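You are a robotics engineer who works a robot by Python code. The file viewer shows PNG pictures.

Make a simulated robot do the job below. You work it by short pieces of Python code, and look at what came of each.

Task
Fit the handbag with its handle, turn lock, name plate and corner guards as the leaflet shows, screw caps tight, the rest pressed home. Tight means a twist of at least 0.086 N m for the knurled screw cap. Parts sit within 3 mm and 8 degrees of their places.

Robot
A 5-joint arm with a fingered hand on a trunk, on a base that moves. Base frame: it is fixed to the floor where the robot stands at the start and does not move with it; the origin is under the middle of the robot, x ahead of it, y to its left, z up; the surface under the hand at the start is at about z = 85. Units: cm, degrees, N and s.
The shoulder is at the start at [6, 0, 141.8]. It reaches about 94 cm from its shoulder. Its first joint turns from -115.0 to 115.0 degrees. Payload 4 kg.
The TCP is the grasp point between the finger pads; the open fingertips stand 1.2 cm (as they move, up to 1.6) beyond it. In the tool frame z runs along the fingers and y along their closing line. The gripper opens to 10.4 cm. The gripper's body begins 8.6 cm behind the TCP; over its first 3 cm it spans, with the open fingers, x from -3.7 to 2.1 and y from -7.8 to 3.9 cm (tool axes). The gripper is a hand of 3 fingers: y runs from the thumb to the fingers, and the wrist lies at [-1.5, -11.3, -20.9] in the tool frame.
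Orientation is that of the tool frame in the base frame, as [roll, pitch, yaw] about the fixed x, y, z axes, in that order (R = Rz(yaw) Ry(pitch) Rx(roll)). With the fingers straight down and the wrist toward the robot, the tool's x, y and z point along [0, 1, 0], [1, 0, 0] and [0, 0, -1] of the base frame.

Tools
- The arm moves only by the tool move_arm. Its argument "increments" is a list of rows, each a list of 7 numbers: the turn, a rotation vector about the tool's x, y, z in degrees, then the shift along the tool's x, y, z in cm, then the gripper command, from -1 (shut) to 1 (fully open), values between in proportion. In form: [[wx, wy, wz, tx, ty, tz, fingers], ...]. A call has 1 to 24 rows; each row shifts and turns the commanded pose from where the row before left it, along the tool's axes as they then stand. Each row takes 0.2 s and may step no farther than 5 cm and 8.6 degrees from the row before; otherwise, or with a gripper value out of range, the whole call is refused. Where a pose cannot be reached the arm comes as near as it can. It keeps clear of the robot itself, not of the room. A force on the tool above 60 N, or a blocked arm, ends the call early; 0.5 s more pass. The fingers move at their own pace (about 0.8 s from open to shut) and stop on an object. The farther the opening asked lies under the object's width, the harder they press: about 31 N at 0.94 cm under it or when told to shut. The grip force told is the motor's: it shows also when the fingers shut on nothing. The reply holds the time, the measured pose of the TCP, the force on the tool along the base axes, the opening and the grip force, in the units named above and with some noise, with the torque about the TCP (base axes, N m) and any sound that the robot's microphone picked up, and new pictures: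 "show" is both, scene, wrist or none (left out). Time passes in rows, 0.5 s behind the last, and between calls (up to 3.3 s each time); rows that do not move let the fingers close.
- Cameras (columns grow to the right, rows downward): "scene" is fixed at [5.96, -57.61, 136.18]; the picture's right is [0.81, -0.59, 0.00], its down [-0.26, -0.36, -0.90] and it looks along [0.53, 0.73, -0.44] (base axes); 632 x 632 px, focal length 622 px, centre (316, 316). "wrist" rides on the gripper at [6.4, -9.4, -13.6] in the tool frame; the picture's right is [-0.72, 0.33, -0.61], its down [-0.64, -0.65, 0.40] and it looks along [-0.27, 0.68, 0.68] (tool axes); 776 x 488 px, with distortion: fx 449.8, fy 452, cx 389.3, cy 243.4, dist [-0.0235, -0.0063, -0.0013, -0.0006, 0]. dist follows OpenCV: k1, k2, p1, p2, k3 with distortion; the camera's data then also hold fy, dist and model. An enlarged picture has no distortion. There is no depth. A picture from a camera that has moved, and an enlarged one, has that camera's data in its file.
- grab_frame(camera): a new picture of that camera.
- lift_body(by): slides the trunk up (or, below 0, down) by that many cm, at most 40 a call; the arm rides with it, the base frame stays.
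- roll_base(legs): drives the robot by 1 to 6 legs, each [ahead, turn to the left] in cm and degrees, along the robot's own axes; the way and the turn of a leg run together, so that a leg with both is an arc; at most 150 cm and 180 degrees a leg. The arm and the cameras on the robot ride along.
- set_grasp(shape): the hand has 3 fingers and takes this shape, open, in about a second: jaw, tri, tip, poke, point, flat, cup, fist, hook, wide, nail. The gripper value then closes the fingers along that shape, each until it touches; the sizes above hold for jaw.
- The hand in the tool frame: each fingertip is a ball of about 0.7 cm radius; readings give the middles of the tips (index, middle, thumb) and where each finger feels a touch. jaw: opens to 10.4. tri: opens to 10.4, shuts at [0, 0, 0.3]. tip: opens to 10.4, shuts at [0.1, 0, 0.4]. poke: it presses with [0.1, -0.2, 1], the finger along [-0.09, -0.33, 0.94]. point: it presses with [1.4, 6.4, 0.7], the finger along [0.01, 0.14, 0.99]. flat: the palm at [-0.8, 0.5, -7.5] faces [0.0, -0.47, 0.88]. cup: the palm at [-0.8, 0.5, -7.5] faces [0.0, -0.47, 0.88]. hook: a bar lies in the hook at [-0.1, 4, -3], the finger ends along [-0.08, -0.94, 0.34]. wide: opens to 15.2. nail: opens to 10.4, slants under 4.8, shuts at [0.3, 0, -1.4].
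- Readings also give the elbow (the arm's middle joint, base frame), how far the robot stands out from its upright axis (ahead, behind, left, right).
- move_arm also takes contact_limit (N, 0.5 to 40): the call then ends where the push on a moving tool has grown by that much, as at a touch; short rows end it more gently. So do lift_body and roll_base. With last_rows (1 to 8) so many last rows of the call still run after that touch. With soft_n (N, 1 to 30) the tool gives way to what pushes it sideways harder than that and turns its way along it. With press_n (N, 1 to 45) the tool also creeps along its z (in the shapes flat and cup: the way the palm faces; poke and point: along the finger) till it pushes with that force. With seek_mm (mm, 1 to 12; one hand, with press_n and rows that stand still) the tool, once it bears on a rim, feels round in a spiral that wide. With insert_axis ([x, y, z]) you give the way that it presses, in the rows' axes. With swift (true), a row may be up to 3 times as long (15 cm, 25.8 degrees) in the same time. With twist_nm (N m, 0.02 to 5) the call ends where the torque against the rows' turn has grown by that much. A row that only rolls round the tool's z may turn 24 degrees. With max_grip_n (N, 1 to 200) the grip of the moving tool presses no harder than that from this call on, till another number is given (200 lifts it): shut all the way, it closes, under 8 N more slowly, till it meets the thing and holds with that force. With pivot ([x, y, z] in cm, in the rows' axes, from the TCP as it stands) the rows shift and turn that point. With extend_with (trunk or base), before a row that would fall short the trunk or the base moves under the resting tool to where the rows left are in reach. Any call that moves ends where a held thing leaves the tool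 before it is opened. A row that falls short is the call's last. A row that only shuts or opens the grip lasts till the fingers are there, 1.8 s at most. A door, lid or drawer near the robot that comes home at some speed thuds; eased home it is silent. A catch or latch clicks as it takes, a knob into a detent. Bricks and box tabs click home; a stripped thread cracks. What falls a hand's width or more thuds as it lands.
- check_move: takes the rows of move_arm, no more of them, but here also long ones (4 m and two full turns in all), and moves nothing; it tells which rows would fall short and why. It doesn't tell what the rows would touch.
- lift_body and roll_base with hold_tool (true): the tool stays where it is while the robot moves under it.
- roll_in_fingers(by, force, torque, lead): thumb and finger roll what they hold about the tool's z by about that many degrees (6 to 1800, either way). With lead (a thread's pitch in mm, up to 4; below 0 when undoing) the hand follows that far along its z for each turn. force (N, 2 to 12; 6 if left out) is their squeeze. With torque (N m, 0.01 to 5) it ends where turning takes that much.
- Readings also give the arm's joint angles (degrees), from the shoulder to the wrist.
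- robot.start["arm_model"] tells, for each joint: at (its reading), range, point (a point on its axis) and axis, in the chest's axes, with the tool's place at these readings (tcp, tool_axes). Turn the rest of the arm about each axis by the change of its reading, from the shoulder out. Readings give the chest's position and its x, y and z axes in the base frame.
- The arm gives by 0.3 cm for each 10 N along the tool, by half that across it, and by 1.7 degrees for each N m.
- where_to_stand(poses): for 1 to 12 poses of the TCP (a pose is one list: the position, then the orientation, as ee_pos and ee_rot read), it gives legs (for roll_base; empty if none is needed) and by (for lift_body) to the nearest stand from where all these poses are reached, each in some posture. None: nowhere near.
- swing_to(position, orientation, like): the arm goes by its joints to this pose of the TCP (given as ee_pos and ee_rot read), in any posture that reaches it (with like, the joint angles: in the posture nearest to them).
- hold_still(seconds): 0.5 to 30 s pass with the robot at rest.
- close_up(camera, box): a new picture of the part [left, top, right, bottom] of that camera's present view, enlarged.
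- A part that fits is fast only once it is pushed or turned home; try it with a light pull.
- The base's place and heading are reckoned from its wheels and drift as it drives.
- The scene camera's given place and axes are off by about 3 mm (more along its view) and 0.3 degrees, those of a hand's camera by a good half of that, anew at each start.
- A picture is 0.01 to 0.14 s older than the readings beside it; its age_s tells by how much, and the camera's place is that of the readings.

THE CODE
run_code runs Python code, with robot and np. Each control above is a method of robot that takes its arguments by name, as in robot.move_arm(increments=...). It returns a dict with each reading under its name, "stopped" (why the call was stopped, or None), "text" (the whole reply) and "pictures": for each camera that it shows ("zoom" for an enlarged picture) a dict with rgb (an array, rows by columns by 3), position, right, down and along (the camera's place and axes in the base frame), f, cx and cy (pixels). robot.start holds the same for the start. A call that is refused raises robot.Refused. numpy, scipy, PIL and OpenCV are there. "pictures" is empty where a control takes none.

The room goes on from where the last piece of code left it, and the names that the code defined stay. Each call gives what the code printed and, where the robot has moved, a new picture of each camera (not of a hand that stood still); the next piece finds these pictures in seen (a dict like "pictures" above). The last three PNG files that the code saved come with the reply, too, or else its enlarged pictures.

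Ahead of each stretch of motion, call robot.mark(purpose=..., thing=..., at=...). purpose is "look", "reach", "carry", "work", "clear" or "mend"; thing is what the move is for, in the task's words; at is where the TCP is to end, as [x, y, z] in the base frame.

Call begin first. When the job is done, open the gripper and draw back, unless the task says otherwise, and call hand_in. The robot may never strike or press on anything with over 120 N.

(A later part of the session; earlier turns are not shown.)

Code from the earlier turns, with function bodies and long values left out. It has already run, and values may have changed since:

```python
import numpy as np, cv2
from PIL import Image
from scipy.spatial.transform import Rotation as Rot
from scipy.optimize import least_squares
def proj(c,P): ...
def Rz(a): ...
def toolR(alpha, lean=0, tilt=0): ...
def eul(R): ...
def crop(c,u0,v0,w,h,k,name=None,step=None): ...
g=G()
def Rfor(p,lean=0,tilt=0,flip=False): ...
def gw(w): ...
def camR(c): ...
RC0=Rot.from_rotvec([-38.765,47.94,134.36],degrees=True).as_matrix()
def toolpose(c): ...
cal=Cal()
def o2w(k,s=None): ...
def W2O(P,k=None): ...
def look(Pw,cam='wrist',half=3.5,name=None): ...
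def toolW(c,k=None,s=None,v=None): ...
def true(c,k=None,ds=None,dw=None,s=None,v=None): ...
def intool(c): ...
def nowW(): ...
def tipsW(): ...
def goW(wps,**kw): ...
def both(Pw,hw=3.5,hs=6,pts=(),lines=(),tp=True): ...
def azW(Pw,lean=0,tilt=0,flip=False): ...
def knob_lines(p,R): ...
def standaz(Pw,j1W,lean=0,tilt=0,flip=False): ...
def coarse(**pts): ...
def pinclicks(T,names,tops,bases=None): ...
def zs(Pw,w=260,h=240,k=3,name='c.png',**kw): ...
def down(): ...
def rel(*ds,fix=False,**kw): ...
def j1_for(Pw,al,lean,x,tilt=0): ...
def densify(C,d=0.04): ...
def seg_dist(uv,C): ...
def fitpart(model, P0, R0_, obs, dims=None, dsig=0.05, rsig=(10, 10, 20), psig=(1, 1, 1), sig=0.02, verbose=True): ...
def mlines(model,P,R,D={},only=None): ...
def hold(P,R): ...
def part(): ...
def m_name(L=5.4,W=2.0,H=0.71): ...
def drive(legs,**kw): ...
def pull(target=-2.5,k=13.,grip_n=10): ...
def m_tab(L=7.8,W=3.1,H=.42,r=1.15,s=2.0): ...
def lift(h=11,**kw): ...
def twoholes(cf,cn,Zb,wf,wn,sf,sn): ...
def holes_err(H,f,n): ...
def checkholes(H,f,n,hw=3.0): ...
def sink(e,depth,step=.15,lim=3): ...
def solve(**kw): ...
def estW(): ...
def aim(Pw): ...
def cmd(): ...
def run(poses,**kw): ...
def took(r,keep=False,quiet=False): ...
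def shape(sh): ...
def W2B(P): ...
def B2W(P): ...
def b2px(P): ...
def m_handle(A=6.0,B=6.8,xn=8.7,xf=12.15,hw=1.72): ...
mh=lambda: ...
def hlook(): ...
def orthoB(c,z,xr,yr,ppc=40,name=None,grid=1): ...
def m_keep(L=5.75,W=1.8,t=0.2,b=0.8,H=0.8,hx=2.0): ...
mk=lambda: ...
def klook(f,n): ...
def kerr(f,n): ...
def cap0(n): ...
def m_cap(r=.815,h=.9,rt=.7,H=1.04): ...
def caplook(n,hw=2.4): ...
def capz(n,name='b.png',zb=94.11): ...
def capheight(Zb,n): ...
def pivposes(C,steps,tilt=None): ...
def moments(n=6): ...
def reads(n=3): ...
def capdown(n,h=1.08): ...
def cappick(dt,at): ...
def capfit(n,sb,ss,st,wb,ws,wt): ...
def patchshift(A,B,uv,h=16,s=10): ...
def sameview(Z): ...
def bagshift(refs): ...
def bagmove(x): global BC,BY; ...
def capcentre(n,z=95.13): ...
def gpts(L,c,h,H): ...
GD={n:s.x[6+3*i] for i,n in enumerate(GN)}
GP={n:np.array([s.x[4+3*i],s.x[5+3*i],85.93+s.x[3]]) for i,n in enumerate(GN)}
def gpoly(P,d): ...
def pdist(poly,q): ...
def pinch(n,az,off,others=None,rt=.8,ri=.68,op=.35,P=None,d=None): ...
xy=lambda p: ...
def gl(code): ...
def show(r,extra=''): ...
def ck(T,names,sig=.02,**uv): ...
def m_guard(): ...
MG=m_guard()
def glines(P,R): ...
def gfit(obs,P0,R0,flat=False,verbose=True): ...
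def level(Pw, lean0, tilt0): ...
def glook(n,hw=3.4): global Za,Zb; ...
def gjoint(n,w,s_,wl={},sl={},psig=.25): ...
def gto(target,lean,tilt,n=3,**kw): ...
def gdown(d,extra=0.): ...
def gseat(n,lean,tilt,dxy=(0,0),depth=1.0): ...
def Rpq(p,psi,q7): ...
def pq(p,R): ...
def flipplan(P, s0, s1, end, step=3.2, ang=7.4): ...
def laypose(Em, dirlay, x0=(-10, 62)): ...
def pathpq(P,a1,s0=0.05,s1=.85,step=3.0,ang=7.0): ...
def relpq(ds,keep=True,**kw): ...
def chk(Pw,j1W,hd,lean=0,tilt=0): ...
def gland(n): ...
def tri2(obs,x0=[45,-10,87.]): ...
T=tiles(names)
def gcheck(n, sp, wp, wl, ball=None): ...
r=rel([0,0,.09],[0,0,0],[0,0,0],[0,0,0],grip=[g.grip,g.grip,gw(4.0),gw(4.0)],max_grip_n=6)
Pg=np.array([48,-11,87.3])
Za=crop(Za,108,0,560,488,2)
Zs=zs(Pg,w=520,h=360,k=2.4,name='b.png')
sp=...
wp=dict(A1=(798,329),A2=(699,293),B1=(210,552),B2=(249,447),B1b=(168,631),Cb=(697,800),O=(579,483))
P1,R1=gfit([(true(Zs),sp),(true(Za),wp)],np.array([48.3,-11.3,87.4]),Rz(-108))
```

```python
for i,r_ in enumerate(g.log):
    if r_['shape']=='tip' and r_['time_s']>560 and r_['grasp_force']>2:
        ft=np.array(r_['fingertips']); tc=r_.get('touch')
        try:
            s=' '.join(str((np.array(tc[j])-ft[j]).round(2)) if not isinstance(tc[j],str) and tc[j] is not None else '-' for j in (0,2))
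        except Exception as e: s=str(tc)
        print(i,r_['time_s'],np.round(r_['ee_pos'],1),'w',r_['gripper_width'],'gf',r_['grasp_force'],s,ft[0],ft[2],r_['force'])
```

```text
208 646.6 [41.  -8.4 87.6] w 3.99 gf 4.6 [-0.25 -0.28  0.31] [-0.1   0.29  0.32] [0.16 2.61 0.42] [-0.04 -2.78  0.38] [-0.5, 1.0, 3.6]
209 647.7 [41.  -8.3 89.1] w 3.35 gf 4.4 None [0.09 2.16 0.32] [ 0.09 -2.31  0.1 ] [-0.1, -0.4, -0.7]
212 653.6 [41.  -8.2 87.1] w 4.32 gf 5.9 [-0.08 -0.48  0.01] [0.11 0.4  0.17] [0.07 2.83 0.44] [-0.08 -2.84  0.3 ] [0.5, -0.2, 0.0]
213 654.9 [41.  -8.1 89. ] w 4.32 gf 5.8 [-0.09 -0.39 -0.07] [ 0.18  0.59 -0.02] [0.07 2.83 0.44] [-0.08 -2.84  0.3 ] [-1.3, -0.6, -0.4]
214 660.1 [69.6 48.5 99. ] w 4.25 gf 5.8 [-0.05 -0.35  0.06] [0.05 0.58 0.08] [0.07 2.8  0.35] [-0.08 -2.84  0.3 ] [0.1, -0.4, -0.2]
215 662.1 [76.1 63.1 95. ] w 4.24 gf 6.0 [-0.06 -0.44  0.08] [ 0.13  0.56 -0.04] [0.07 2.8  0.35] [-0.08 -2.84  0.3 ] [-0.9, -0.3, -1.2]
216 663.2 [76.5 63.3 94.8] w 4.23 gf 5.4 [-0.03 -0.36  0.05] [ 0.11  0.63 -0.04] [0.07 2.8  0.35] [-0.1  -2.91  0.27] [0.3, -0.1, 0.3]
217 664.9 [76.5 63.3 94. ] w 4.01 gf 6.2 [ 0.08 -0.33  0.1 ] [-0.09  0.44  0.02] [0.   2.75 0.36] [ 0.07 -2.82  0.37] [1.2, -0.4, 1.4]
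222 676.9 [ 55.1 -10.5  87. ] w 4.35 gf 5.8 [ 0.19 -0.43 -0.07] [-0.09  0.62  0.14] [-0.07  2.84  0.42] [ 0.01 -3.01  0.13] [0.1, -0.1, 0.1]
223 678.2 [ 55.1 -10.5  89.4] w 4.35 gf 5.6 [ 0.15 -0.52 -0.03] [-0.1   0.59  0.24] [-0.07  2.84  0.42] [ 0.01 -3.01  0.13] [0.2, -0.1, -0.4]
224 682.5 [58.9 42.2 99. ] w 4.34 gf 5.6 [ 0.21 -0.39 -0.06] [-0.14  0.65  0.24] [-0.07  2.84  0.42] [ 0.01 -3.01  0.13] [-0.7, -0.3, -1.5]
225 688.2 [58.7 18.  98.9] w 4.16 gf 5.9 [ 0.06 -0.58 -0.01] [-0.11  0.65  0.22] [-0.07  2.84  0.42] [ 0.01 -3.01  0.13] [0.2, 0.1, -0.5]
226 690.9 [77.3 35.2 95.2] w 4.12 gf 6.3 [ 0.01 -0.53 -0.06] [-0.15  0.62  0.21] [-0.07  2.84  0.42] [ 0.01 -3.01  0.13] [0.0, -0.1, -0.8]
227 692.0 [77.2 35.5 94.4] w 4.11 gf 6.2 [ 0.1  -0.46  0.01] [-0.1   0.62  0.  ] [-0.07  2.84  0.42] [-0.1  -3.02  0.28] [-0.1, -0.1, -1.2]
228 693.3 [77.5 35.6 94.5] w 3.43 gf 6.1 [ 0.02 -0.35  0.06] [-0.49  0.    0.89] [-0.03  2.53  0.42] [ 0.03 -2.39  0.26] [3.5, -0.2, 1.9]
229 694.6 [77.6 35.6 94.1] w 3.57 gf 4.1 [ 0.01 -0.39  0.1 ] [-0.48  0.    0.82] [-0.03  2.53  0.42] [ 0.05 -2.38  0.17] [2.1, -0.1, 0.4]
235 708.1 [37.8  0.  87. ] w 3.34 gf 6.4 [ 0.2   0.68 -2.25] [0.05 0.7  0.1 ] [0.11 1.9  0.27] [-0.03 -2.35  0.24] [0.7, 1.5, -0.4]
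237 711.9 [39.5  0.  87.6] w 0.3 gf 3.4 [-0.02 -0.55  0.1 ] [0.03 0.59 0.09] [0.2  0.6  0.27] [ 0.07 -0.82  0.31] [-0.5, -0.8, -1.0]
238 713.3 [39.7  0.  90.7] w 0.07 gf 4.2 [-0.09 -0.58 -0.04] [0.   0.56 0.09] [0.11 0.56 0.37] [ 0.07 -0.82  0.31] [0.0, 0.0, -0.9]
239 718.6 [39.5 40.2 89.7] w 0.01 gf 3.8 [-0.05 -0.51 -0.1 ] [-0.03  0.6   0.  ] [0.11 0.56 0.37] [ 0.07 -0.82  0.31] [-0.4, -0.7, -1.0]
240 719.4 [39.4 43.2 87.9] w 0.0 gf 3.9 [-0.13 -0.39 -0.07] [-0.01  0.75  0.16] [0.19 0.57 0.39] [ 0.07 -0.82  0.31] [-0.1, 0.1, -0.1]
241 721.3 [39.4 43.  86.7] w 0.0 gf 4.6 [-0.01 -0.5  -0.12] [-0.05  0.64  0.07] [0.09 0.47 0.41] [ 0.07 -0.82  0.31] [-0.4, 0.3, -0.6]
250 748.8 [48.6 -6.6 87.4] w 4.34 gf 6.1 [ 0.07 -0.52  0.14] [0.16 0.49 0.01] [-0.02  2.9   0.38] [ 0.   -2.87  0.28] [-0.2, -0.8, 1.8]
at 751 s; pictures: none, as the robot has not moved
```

```python
def tfit(obs,P0,R0,feet=('A1b','B1b'),zf=85.93):
    un=lambda x:(P0+x[:3],Rot.from_rotvec(x[3:],degrees=True).as_matrix()@R0)
    def ff(x):
        P,R=un(x); out=[]
        for c,pts in obs:
            for k,uv in pts.items():
                Q=P+R@MG[k]; out+=list((proj(c,Q)-uv)*np.dot(Q-c['position'],c['along'])/c['f'])
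        return np.r_[out,[3*((P+R@MG[k])[2]-zf) for k in feet]]
    so=least_squares(ff,np.zeros(6),loss='soft_l1',f_scale=.04); P,R=un(so.x); print(P.round(3),np.round(eul(R),1),'rms %.3f'%np.sqrt(np.mean(so.fun**2))); return P,R
PG,RG=tfit([(true(Zs),sp)],P1,R1)
def gframe(P,R):
    C=P+R@MG['C']; eA=R@(MG['A1']-MG['C']); eB=R@(MG['B1']-MG['C']); return C,np.array([eA/np.linalg.norm(eA),eB/np.linalg.norm(eB),R[:,2]]).T
C0,E=gframe(PG,RG); print(C0,E.T)
def solve_pinch(qi,qt,l0=0,t0=0):
    TI_=np.array([.02,2.88,.38]); TT_=np.array([0,-2.87,.28]); d=(qi-qt)/np.linalg.norm(qi-qt); dt=(TI_-TT_)/np.linalg.norm(TI_-TT_)
    def pose(x):
        p=(qi+qt)/2
        for i in range(3): R=toolR(azW(p,*x),*x); p=qi-R@TI_
        return p,R
    so=least_squares(lambda x:pose(x)[1]@dt-d,[l0,t0]); return so.x,*pose(so.x)
qi=C0+E@[5.13,.3,-.075]; qt=C0+E@[-.56,1.28,-.4]
x,pT,RT=solve_pinch(qi,qt); print('idx',qi,'th',qt,'lean,tilt',x,'TCP',pT,'az',azW(pT,*x))
g.Rt=RT.T@RG
for j1y in (0,8,15,22):
    def ff(y): return (toolR(standaz(cal.L['cnr_t'],np.array([1.5,j1y,0]),*y),*y)@g.Rt)[:2,2]
    so=least_squares(ff,[15,0]); print(j1y,so.x.round(1),'yaw',eul(toolR(standaz(cal.L['cnr_t'],np.array([1.5,j1y,0]),*so.x),*so.x)@g.Rt)[2].round(1))
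print(cal.stand[cal.k],nowW()[0],estW())
```

```text
[ 48.245 -11.087  87.179] [  -0.1  -27.6 -108.7] rms 0.019
[ 47.502 -13.282  88.391] [[ 0.871  0.367 -0.328]
 [-0.469  0.82  -0.327]
 [ 0.149  0.439  0.886]]
idx [ 51.816 -11.188  86.543] th [ 46.354 -12.613  87.802] lean,tilt [-4.603 11.571] TCP [ 49.155 -11.865  87.493] az 14.497087530687265
0 [18.2 -4.1] yaw -117.7
8 [18.2 -4.1] yaw -124.0
15 [18.2 -4.1] yaw -130.0
22 [18.2 -4.1] yaw -136.4
[-1.067 -0.038 -4.782] [ 55.698 -36.137 199.869] [ 55.698 -36.137 199.869]
at 751 s; pictures: none, as the robot has not moved
```

```python
import types
def gnames(c):
    s=set(c.co_names)
    for k in c.co_consts:
        if isinstance(k,types.CodeType): s|=gnames(k)
    return s
mine={'C0','E','PG','RG','RT','pT','x','qi','qt','P1','R1','P2','R2','P3','R3','Pg','T','TT','TI','u','d','tg','A','j','w','n','th','po','p0','R0','P0','Ps','Pw','Pj','Rj','sp','wp','F','cs','cw','a','b','c','so','ff','tw','ti','tt','mid','az','pr','pE','a1','tot','hW','yb','Rg','pc','dd','q','s','e','r','i','p','P','Pb','ws','im','ft','tc','names','lean','tilt','fx','z','uv','loc','Tt','u2','f','k','h','last','nm'}
import dis
for k,v in list(globals().items()):
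    if isinstance(v,types.FunctionType) and v.__module__ in (None,'__main__',__name__ if '__name__' in globals() else None) or (isinstance(v,types.FunctionType) and v.__code__.co_filename.startswith('code')):
        def gl_(c):
            s={i.argval for i in dis.get_instructions(c) if i.opname=='LOAD_GLOBAL'}
            for kk in c.co_consts:
                if isinstance(kk,types.CodeType): s|=gl_(kk)
            return s
        hit=gl_(v.__code__)&mine
        if hit: print(k,hit)
```

```text
mb {'s'}
fk {'R0'}
toolpose {'C0'}
true {'C0'}
sm {'s'}
intool {'C0'}
gcheck {'T', 'names'}
at 751 s; pictures: none, as the robot has not moved
```

```python
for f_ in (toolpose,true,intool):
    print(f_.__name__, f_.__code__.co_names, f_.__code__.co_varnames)
dis.dis(toolpose)
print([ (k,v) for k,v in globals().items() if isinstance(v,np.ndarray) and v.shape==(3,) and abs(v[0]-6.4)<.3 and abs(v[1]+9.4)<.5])
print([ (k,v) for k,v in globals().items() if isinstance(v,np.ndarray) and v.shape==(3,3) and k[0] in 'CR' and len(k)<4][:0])
```

```text
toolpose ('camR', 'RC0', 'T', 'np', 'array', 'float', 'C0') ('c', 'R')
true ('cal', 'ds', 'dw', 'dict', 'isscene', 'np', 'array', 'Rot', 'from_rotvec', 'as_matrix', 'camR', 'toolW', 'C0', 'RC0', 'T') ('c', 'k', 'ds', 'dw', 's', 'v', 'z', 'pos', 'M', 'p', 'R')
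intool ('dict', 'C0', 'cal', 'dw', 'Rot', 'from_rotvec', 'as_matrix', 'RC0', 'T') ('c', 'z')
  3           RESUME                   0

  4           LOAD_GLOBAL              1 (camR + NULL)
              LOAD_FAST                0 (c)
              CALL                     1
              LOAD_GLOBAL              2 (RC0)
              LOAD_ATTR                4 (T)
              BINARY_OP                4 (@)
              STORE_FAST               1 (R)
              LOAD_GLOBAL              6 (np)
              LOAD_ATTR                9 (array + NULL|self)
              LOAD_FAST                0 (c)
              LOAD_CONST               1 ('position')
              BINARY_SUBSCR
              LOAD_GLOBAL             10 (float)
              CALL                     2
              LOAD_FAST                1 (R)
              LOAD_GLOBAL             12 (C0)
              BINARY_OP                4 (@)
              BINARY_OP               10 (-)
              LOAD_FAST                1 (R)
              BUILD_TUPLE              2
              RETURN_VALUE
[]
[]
at 751 s; pictures: none, as the robot has not moved
```

```python
Cg=C0.copy()
c=robot.start['pictures']['wrist']; Rs0=Rot.from_euler('xyz',robot.start['ee_rot'],degrees=True).as_matrix()
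cand=[np.array([6.4,-9.4,-13.6]),Rs0.T@(np.array(c['position'])-robot.start['ee_pos']),(camR(c)@RC0.T).T@(np.array(c['position'])-robot.start['ee_pos'])]
for cc in cand:
    C0=cc; print(cc,toolW(T[0])[0], '(was 47.804 -10.479 87.049)')
```

```text
[  6.4  -9.4 -13.6] [ 47.804 -10.479  87.049] (was 47.804 -10.479 87.049)
[  6.47   -9.435 -13.696] [ 47.865 -10.546  86.965] (was 47.804 -10.479 87.049)
[  6.472  -9.429 -13.698] [ 47.861 -10.55   86.962] (was 47.804 -10.479 87.049)
at 751 s; pictures: none, as the robot has not moved
```

```python
C0=np.array([6.4,-9.4,-13.6]); print(nowW()[0],estW())
Eg=E.copy(); qi=Cg+Eg@[5.13,.28,-.075]; qt=Cg+Eg@[-.56,1.26,-.4]
x,pT,RT=solve_pinch(qi,qt); lean,tilt=x
robot.mark(purpose='mend',thing='corner guard',at=[float(v) for v in W2O(pT)])
up_=np.array([0,0,1.])*.5+Eg[:,2]*.5; up_/=np.linalg.norm(up_)
hv=pT+up_*1.7; print(x,pT,hv)
g.lean,g.tilt=float(lean),float(tilt)
r=goW([(hv+up_*2,g.lean,g.tilt-1.5),(hv,g.lean,g.tilt)],grip=gw(5.02))
for k in ('C','Cb','A1','A2','A1b','B1','B2','B1b','O'): cal.L['H'+k]=PG+RG@MG[k]
a,b=both(PG+[0,0,.7],hw=4.2,hs=6,lines=glines(PG,RG))
```

```text
[ 47.598 -10.502  93.173] [ 47.598 -10.502  93.173]
[-4.613 11.571] [ 49.165 -11.882  87.499] [ 49.295 -11.498  89.15 ]
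t 752.1 odo [50.34 -7.4  89.11] W [ 49.46 -11.43  89.11] azW 15.0 lean -4.7 tilt 11.8 F [1.0, 0.7, -0.5] M [-0.01, 0.01, 0.04] w 4.80 gf 0.0  
    joints allow a turn about the tool's z of: [0.0, 0.0]
at 752 s; pictures: scene, wrist, a.png, b.png
```

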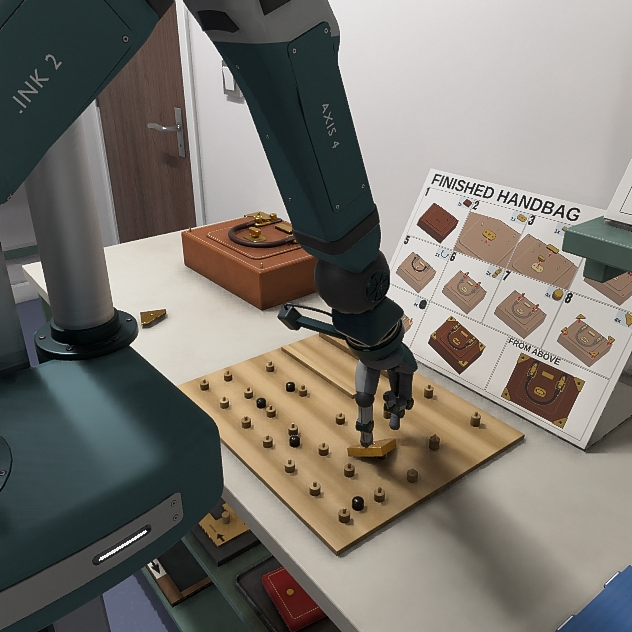

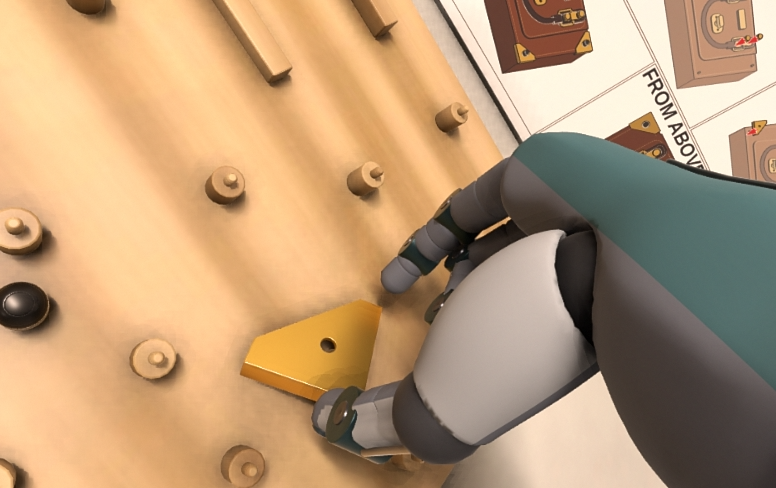

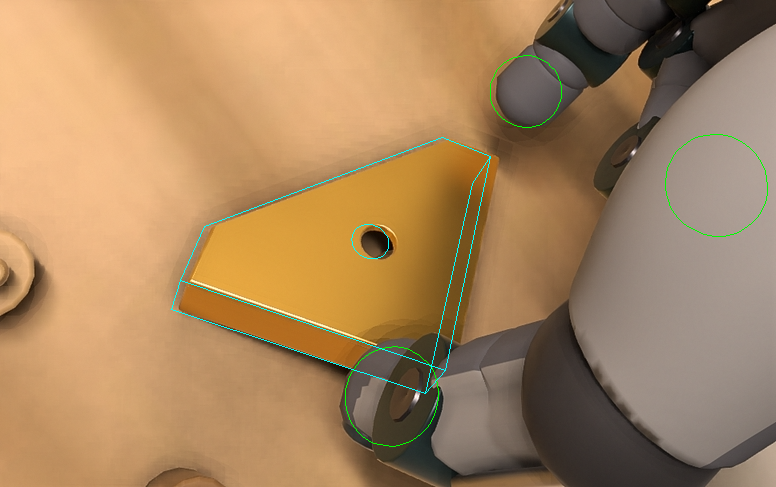

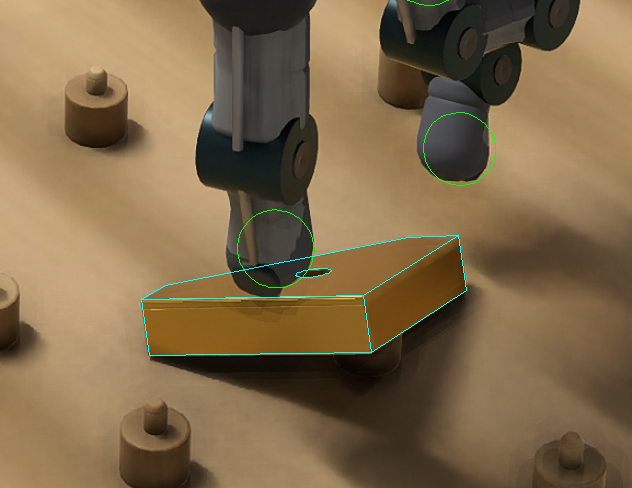

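```python
def plook(P_,hw=3.8):
    global Za,Zs
    Za=look(P_+[0.3,0,.3],'wrist',hw); Za=crop(Za,108,0,560,488,2.2); Zs=zs(P_+[0.6,0,.9],w=500,h=420,k=2.4,name='b.png')
    Image.fromarray(np.asarray(Za['rgb']).astype(np.uint8)).save('a.png')
plook(PG)
r_=robot.grab_frame(camera='wrist'); print(r_['text'][:600])
```

```text
taken
at 752 s; pictures: b.png, a.png
```

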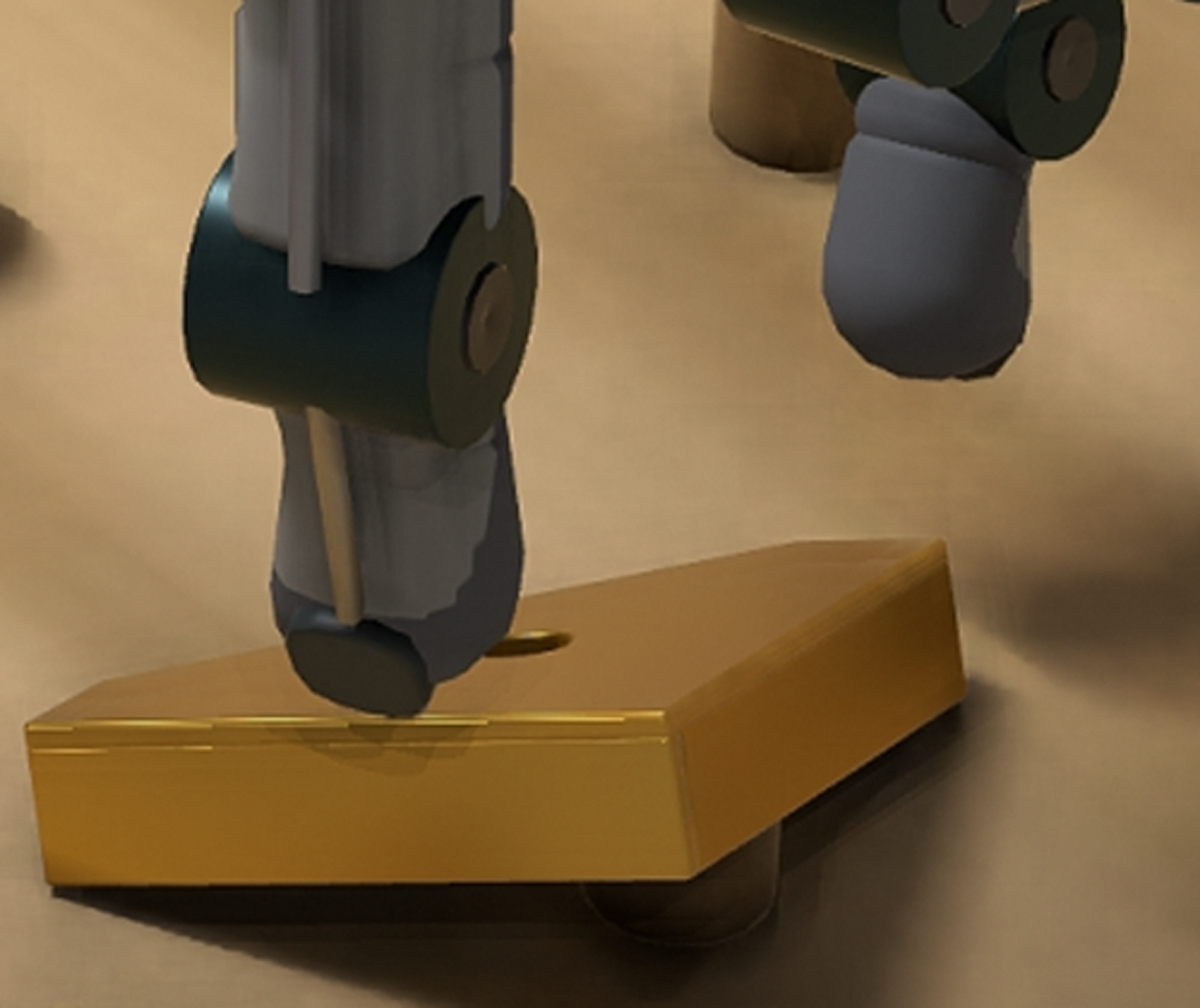

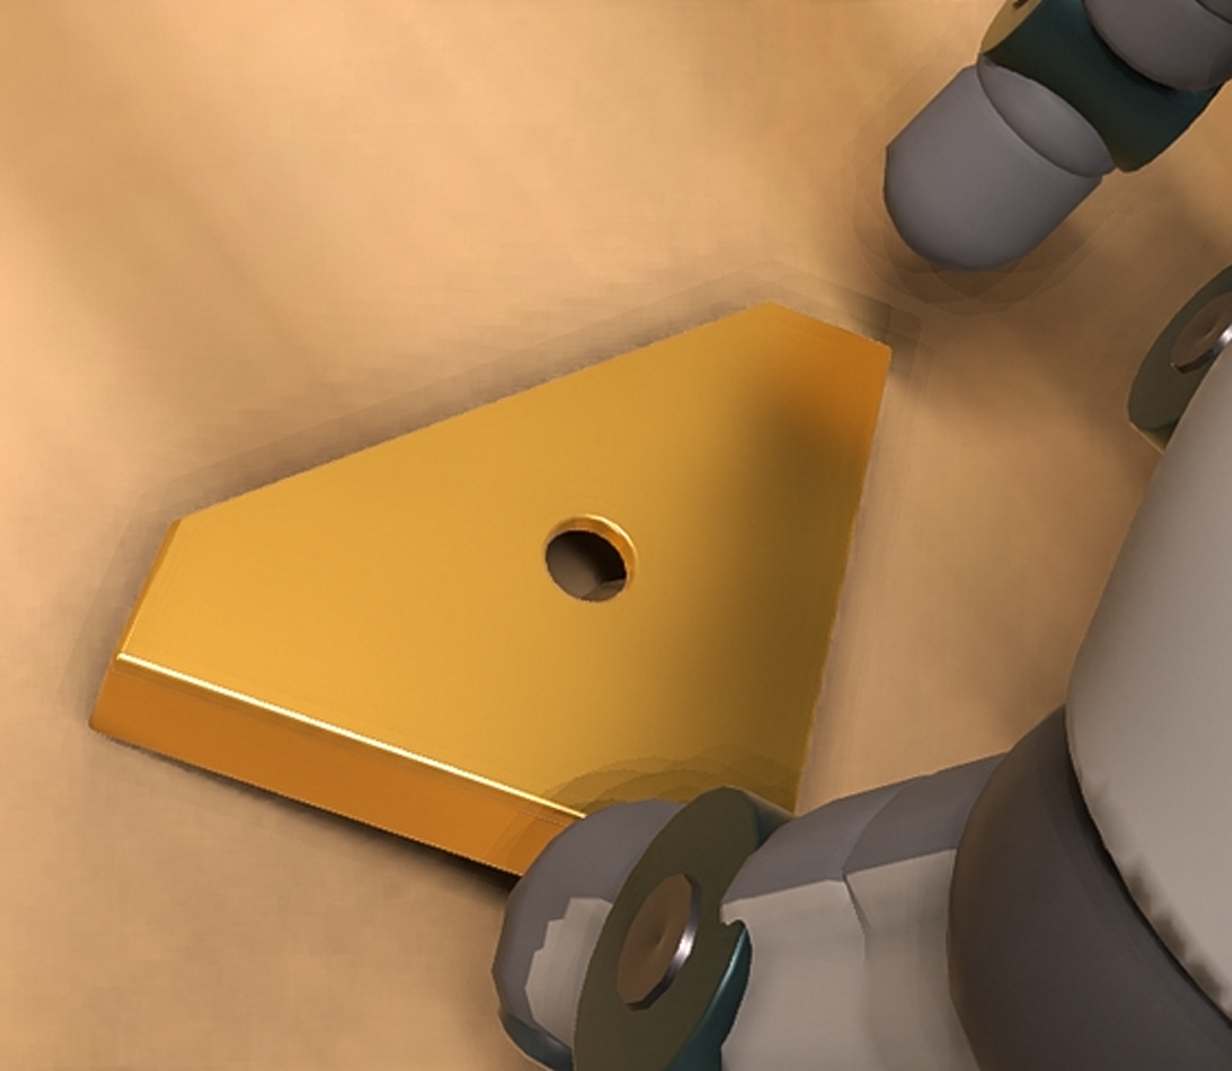

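```python
def pfit(P_,R_,sp,wp,sball,wball=None,feet=('A1b','B1b'),zf=85.93,sth=None,flat=False):
    cs=true(Zs); cw=true(Za); p0_,Rt=nowW(); w_=g.st['gripper_width']
    ti0=np.array([.02,w_/2+.68,.37]); tt0=np.array([-.01,-w_/2-.78,.28]); vis=np.array([0,.02,-.07])
    def un(x):
        c=dict(cw); c['position']=cw['position']+x[6:9]
        return P_+x[:3],Rot.from_rotvec(x[3:6],degrees=True).as_matrix()@R_,c,p0_+x[6:9]
    def res(c,Q,uv): return list((proj(c,Q)-uv)*np.dot(Q-c['position'],c['along'])/c['f'])
    def ff(x):
        P,R,c,p=un(x); out=[]
        for cam,pts in ((cs,sp),(c,wp)):
            for k,uv in pts.items(): out+=[v/.02 for v in res(cam,P+R@MG[k],uv)]
        out+=[((P+R@MG[k])[2]-zf)/.02 for k in feet]
        ti=p+Rt@(ti0+x[9:12])
        if sball is not None: out+=[v/.025 for v in res(cs,ti+Rt@vis,sball)]
        if wball is not None: out+=[v/.025 for v in res(c,ti+Rt@vis,wball)]
        if sth is not None: out+=[v/.06 for v in res(cs,p+Rt@(tt0+vis*[0,-1,1]),sth)]
        return np.r_[out,x[6:9]/.3,x[9:12]/[.04,.07,.03]]
    so=least_squares(ff,np.zeros(12),loss='soft_l1',f_scale=2.); P,R,c,p=un(so.x); Cc,Ee=gframe(P,R)
    ti=p+Rt@(ti0+so.x[9:12]); tt=p+Rt@(tt0-so.x[9:12]*[0,1,0])
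    print('guard',P.round(3),np.round(eul(R),1),'rms %.2f'%np.sqrt(np.mean(so.fun**2)),'hand off',so.x[6:9].round(2),'tip dev',so.x[9:12].round(2),'TCP',p.round(2))
    print(' index a,b,n',(Ee.T@(ti-Cc)).round(2),'z %.2f'%ti[2],' thumb',(Ee.T@(tt-Cc)).round(2),'z %.2f'%tt[2], 'ball res',(so.fun[-12:-6]).round(1))
    return P,R,ti,tt
sp=dict(C=(671,713),Cb=(692,881),A1=(945,540),A1b=(967,697),A2=(795,541),B1=(24,724),B1b=(47,885),B2=(103,681))
wp=dict(A1=(892,347),A2=(771,301),B1=(117,657),B2=(178,521),B1b=(88,727),O=(591,558))
_=pfit(PG,RG,sp,wp,None)
PG2,RG2,ti,tt=pfit(PG,RG,sp,wp,(927,276),(975,181),sth=(398,570))
```

```text
guard [ 48.241 -11.092  87.18 ] [  -0.1  -27.3 -108.9] rms 0.62 hand off [-0.07  0.06 -0.14] tip dev [0. 0. 0.] TCP [ 49.24 -11.45  89.01]
 index a,b,n [5.07 0.1  1.5 ] z 88.03  thumb [-1.1   1.1   1.13] z 89.38 ball res [ 1.1  0.2 -0.1  0.7 -0.1  0.2]
guard [ 48.239 -11.09   87.18 ] [  -0.   -27.3 -108.9] rms 0.71 hand off [-0.1   0.08 -0.07] tip dev [ 0.    0.07 -0.04] TCP [ 49.21 -11.43  89.09]
 index a,b,n [5.09 0.09 1.6 ] z 88.13  thumb [-1.21  1.12  1.19] z 89.47 ball res [ 0.4  0.4 -0.9  0.2  1.2 -0.3]
at 752 s; pictures: none, as the robot has not moved
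```

```python
PG,RG=PG2,RG2; Cg,Eg=gframe(PG,RG)
cur=Eg.T@(ti-Cg); D=np.array([5.33,.22,-.03])-cur; print(D)
lat=Eg@[D[0],D[1],0]; dn=Eg[:,2]
tot=-D[2]; st=[.25,.35,.3,.25]; rest=tot-sum(st); st+= [rest*.35,rest*.25,rest*.2,rest*.2]
ds=[lat*.6-dn*st[0],lat*.4-dn*st[1]]+[-dn*s_ for s_ in st[2:]]
r=rel([0,0,0],*ds,grip=gw(5.1),contact_limit=2.5); print(r['fingertips'],r.get('touch'))
plook(PG)
```

```text
[ 0.238  0.134 -1.634]
t 754.3 odo [50.28 -7.92 87.7 ] W [ 49.36 -11.94  87.7 ] azW 14.6 lean -4.6 tilt 11.5 F [-0.1, -0.5, 1.4] M [-0.01, -0.06, 0.04] w 4.98 gf 0.0  
    touch: [[0.3, 3.44, 1.21], -, -]
    joints allow a turn about the tool's z of: [0.0, 0.0]
[[0.04, 3.21, 0.42], [-0.89, -0.35, -4.67], [0.01, -3.32, 0.3]] [[0.3, 3.44, 1.21], None, None]
at 754 s; pictures: scene, wrist, b.png, a.png
```

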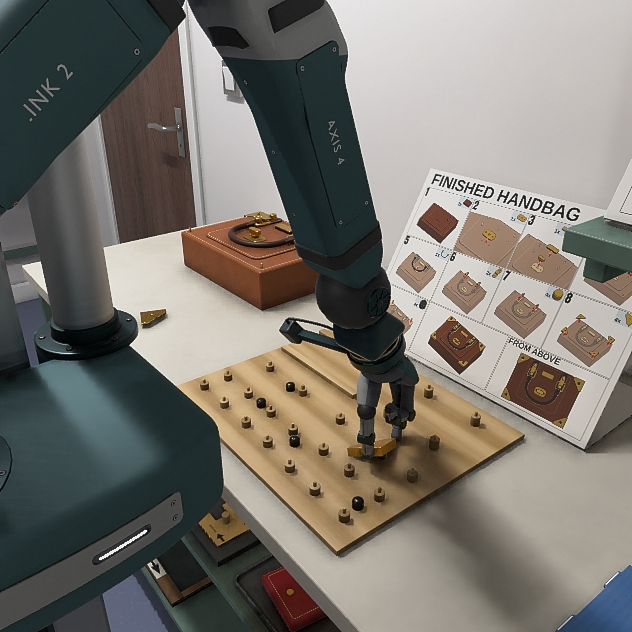

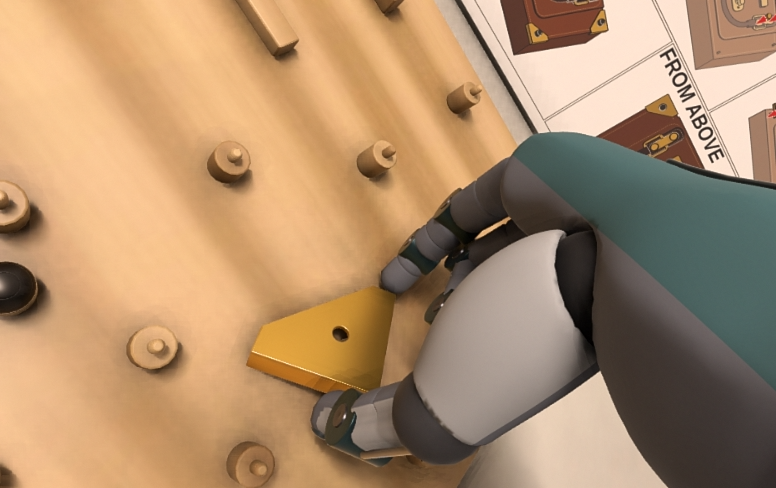

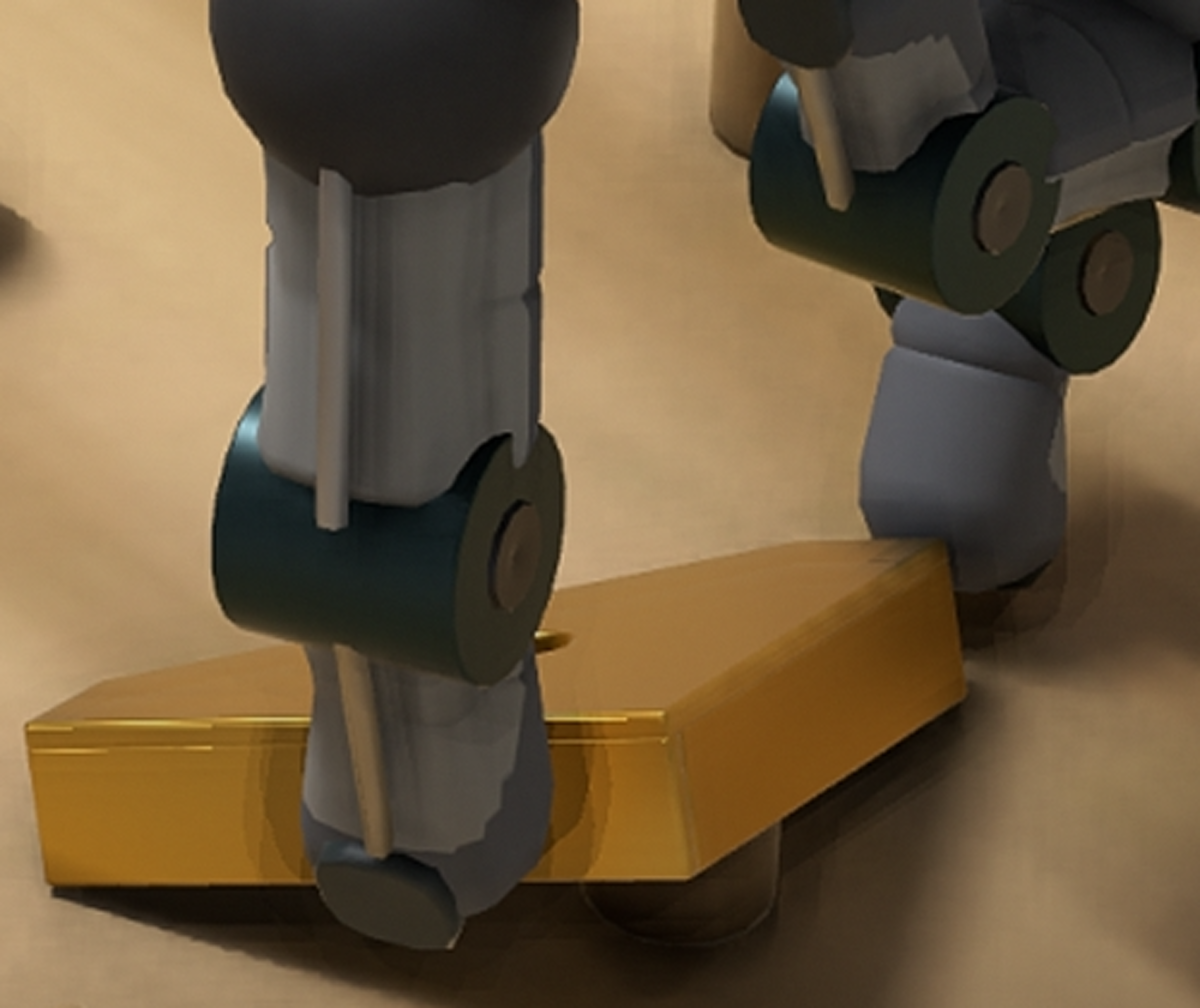

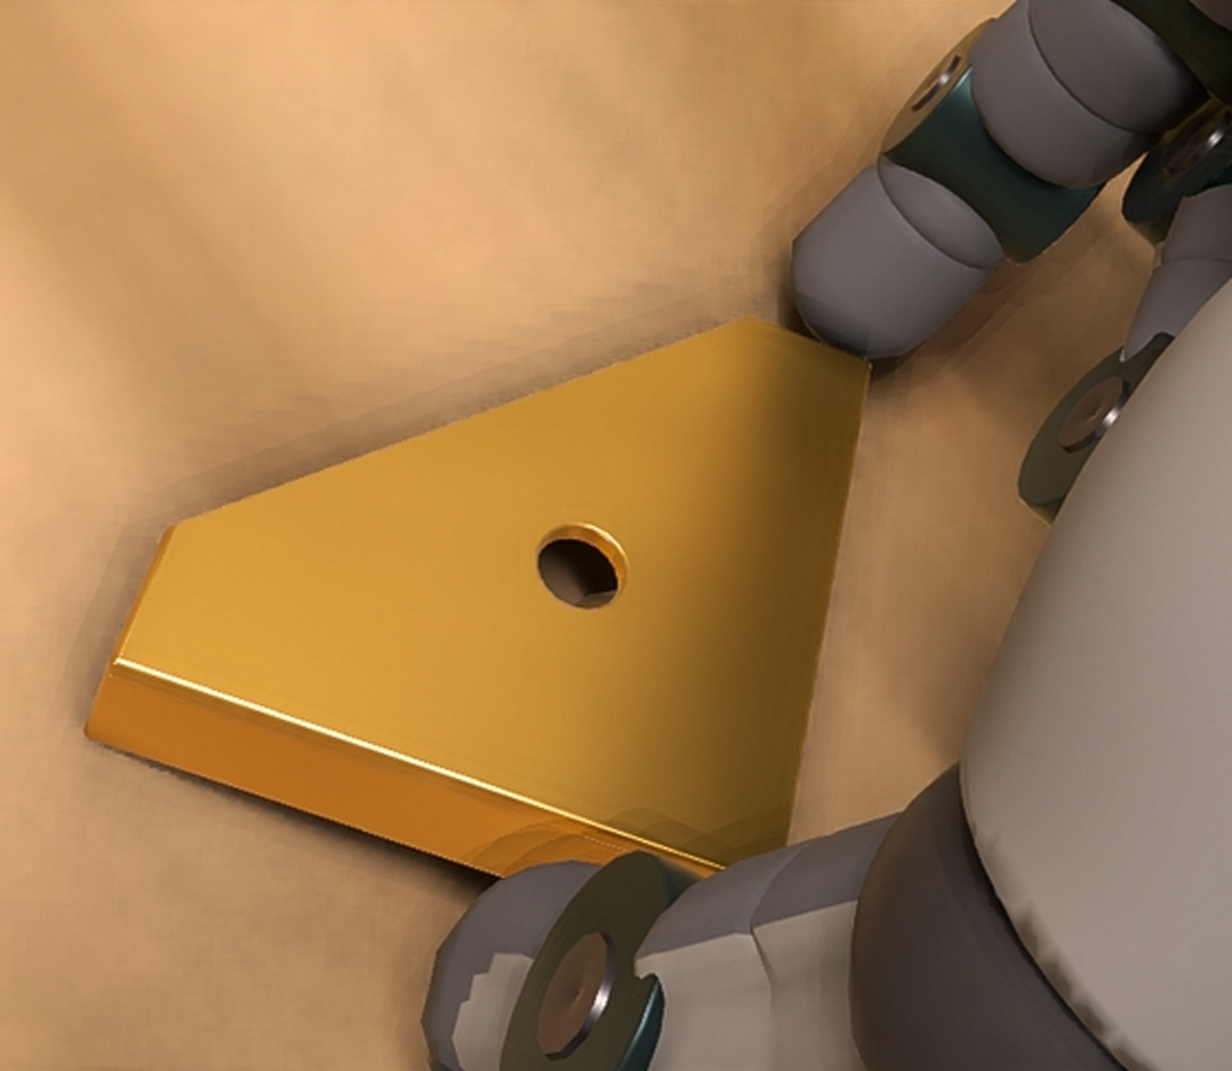

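```python
wp=dict(A1=(872,366),A2=(752,318),B1=(111,661),B2=(173,526),B1b=(83,736),O=(583,566))
_=pfit(PG,RG,sp,wp,None)
PG2,RG2,ti,tt=pfit(PG,RG,sp,wp,(964,491),(879,272),sth=(428,800))
p,Rt=nowW(); print('nail point rel. ball (world)',Rt@np.array([.27,.25,.81]))
print([ (r_['time_s'],r_['shape'],r_['touch'],r_['fingertips'][0],r_['ee_rot']) for r_ in g.log if r_['shape']=='tip' and r_.get('touch') and r_['grasp_force']<1])
```

```text
guard [ 48.241 -11.092  87.18 ] [   0.   -27.3 -109. ] rms 0.73 hand off [-0.    0.09 -0.09] tip dev [0. 0. 0.] TCP [ 49.23 -11.9   87.55]
 index a,b,n [5.46 0.18 0.  ] z 86.55  thumb [-0.89  1.24 -0.38] z 87.93 ball res [ 0.8 -0.2 -0.2  1.1  0.1  0. ]
guard [ 48.238 -11.09   87.179] [   0.   -27.3 -109.1] rms 0.78 hand off [-0.03  0.11 -0.04] tip dev [-0.    0.01 -0.03] TCP [ 49.2  -11.89  87.59]
 index a,b,n [5.43 0.17 0.07] z 86.63  thumb [-0.92  1.25 -0.34] z 87.97 ball res [ 1.  -0.1 -1.6  0.2  0.8 -0.3]
nail point rel. ball (world) [ 0.027  0.214 -0.863]
[(88.2, 'tip', [None, None, [-0.55, -2.43, 1.08]], [0.11, 2.04, 0.43], [-179.7, -20.2, 17.5]), (103.8, 'tip', [None, None, [-0.61, -2.46, 1.28]], [-0.07, 2.19, 0.4], [-179.8, -20.1, 17.6]), (110.1, 'tip', [[0.19, 2.23, 1.18], None, None], [-0.03, 2.03, 0.38], [-180.0, 0.0, 42.7]), (111.0, 'tip', [[0.37, 2.13, 1.15], None, [0.45, -2.52, 1.2]], [-0.04, 2.12, 0.43], [179.9, -0.1, 42.8]), (651.8, 'tip', [None, None, [-0.54, -3.8, 1.2]], [0.16, 3.38, 0.42], [179.8, -20.2, 12.5]), (709.4, 'tip', [[0.12, 2.18, -3.04], [-0.5, 1.83, -2.54], [0.24, -0.77, 0.64]], [0.1, 1.27, 0.42], [-180.0, 13.2, -89.8]), (754.3, 'tip', [[0.3, 3.44, 1.21], None, None], [0.04, 3.21, 0.42], [-168.5, 4.5, 110.3])]
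at 754 s; pictures: none, as the robot has not moved
```

```python
pc,Rc=cmd(); TIo=np.array([.02,3.17,.38]); ball=pc+Rc@TIo
l1,t1=g.lean-1.0,g.tilt-2.0; po=[]
for f_ in (.5,1,1,1,1):
    le,tl=g.lean+(l1-g.lean)*f_,g.tilt+(t1-g.tilt)*f_; q=pc.copy()
    for i in range(4): q=ball-Rfor(q,le,tl,False)@TIo
    po.append((q,Rfor(q,le,tl,False)))
A,_=o2w(cal.k); print('thumb moves (a,b,n)',Eg.T@A@((po[-1][0]+po[-1][1]@[0,-3.27,.28])-(pc+Rc@[0,-3.27,.28])))
g.lean,g.tilt=l1,t1
r=run(po,grip=[g.grip,g.grip,g.grip,gw(4.0),gw(4.0)],max_grip_n=6); print(r['fingertips'],r.get('touch'))
plook(PG)
```

```text
thumb moves (a,b,n) [ 0.014 -0.032 -0.254]
t 756.3 odo [50.23 -8.08 87.58] W [ 49.29 -12.1   87.58] azW 15.5 lean -5.7 tilt 9.5 F [0.4, 0.3, 1.3] M [-0.01, 0.01, -0.02] w 4.43 gf 6.4  
    mean force: [0.11, 0.24, 1.06]
    touch: [[-0.09, 2.45, 0.35], -, [0.17, -2.43, 0.39]]
    joints allow a turn about the tool's z of: [0.0, 0.0]
[[0.07, 2.94, 0.45], [-0.92, -0.41, -5.62], [-0.04, -2.88, 0.3]] [[-0.09, 2.45, 0.35], None, [0.17, -2.43, 0.39]]
at 756 s; pictures: scene, wrist, b.png, a.png
```

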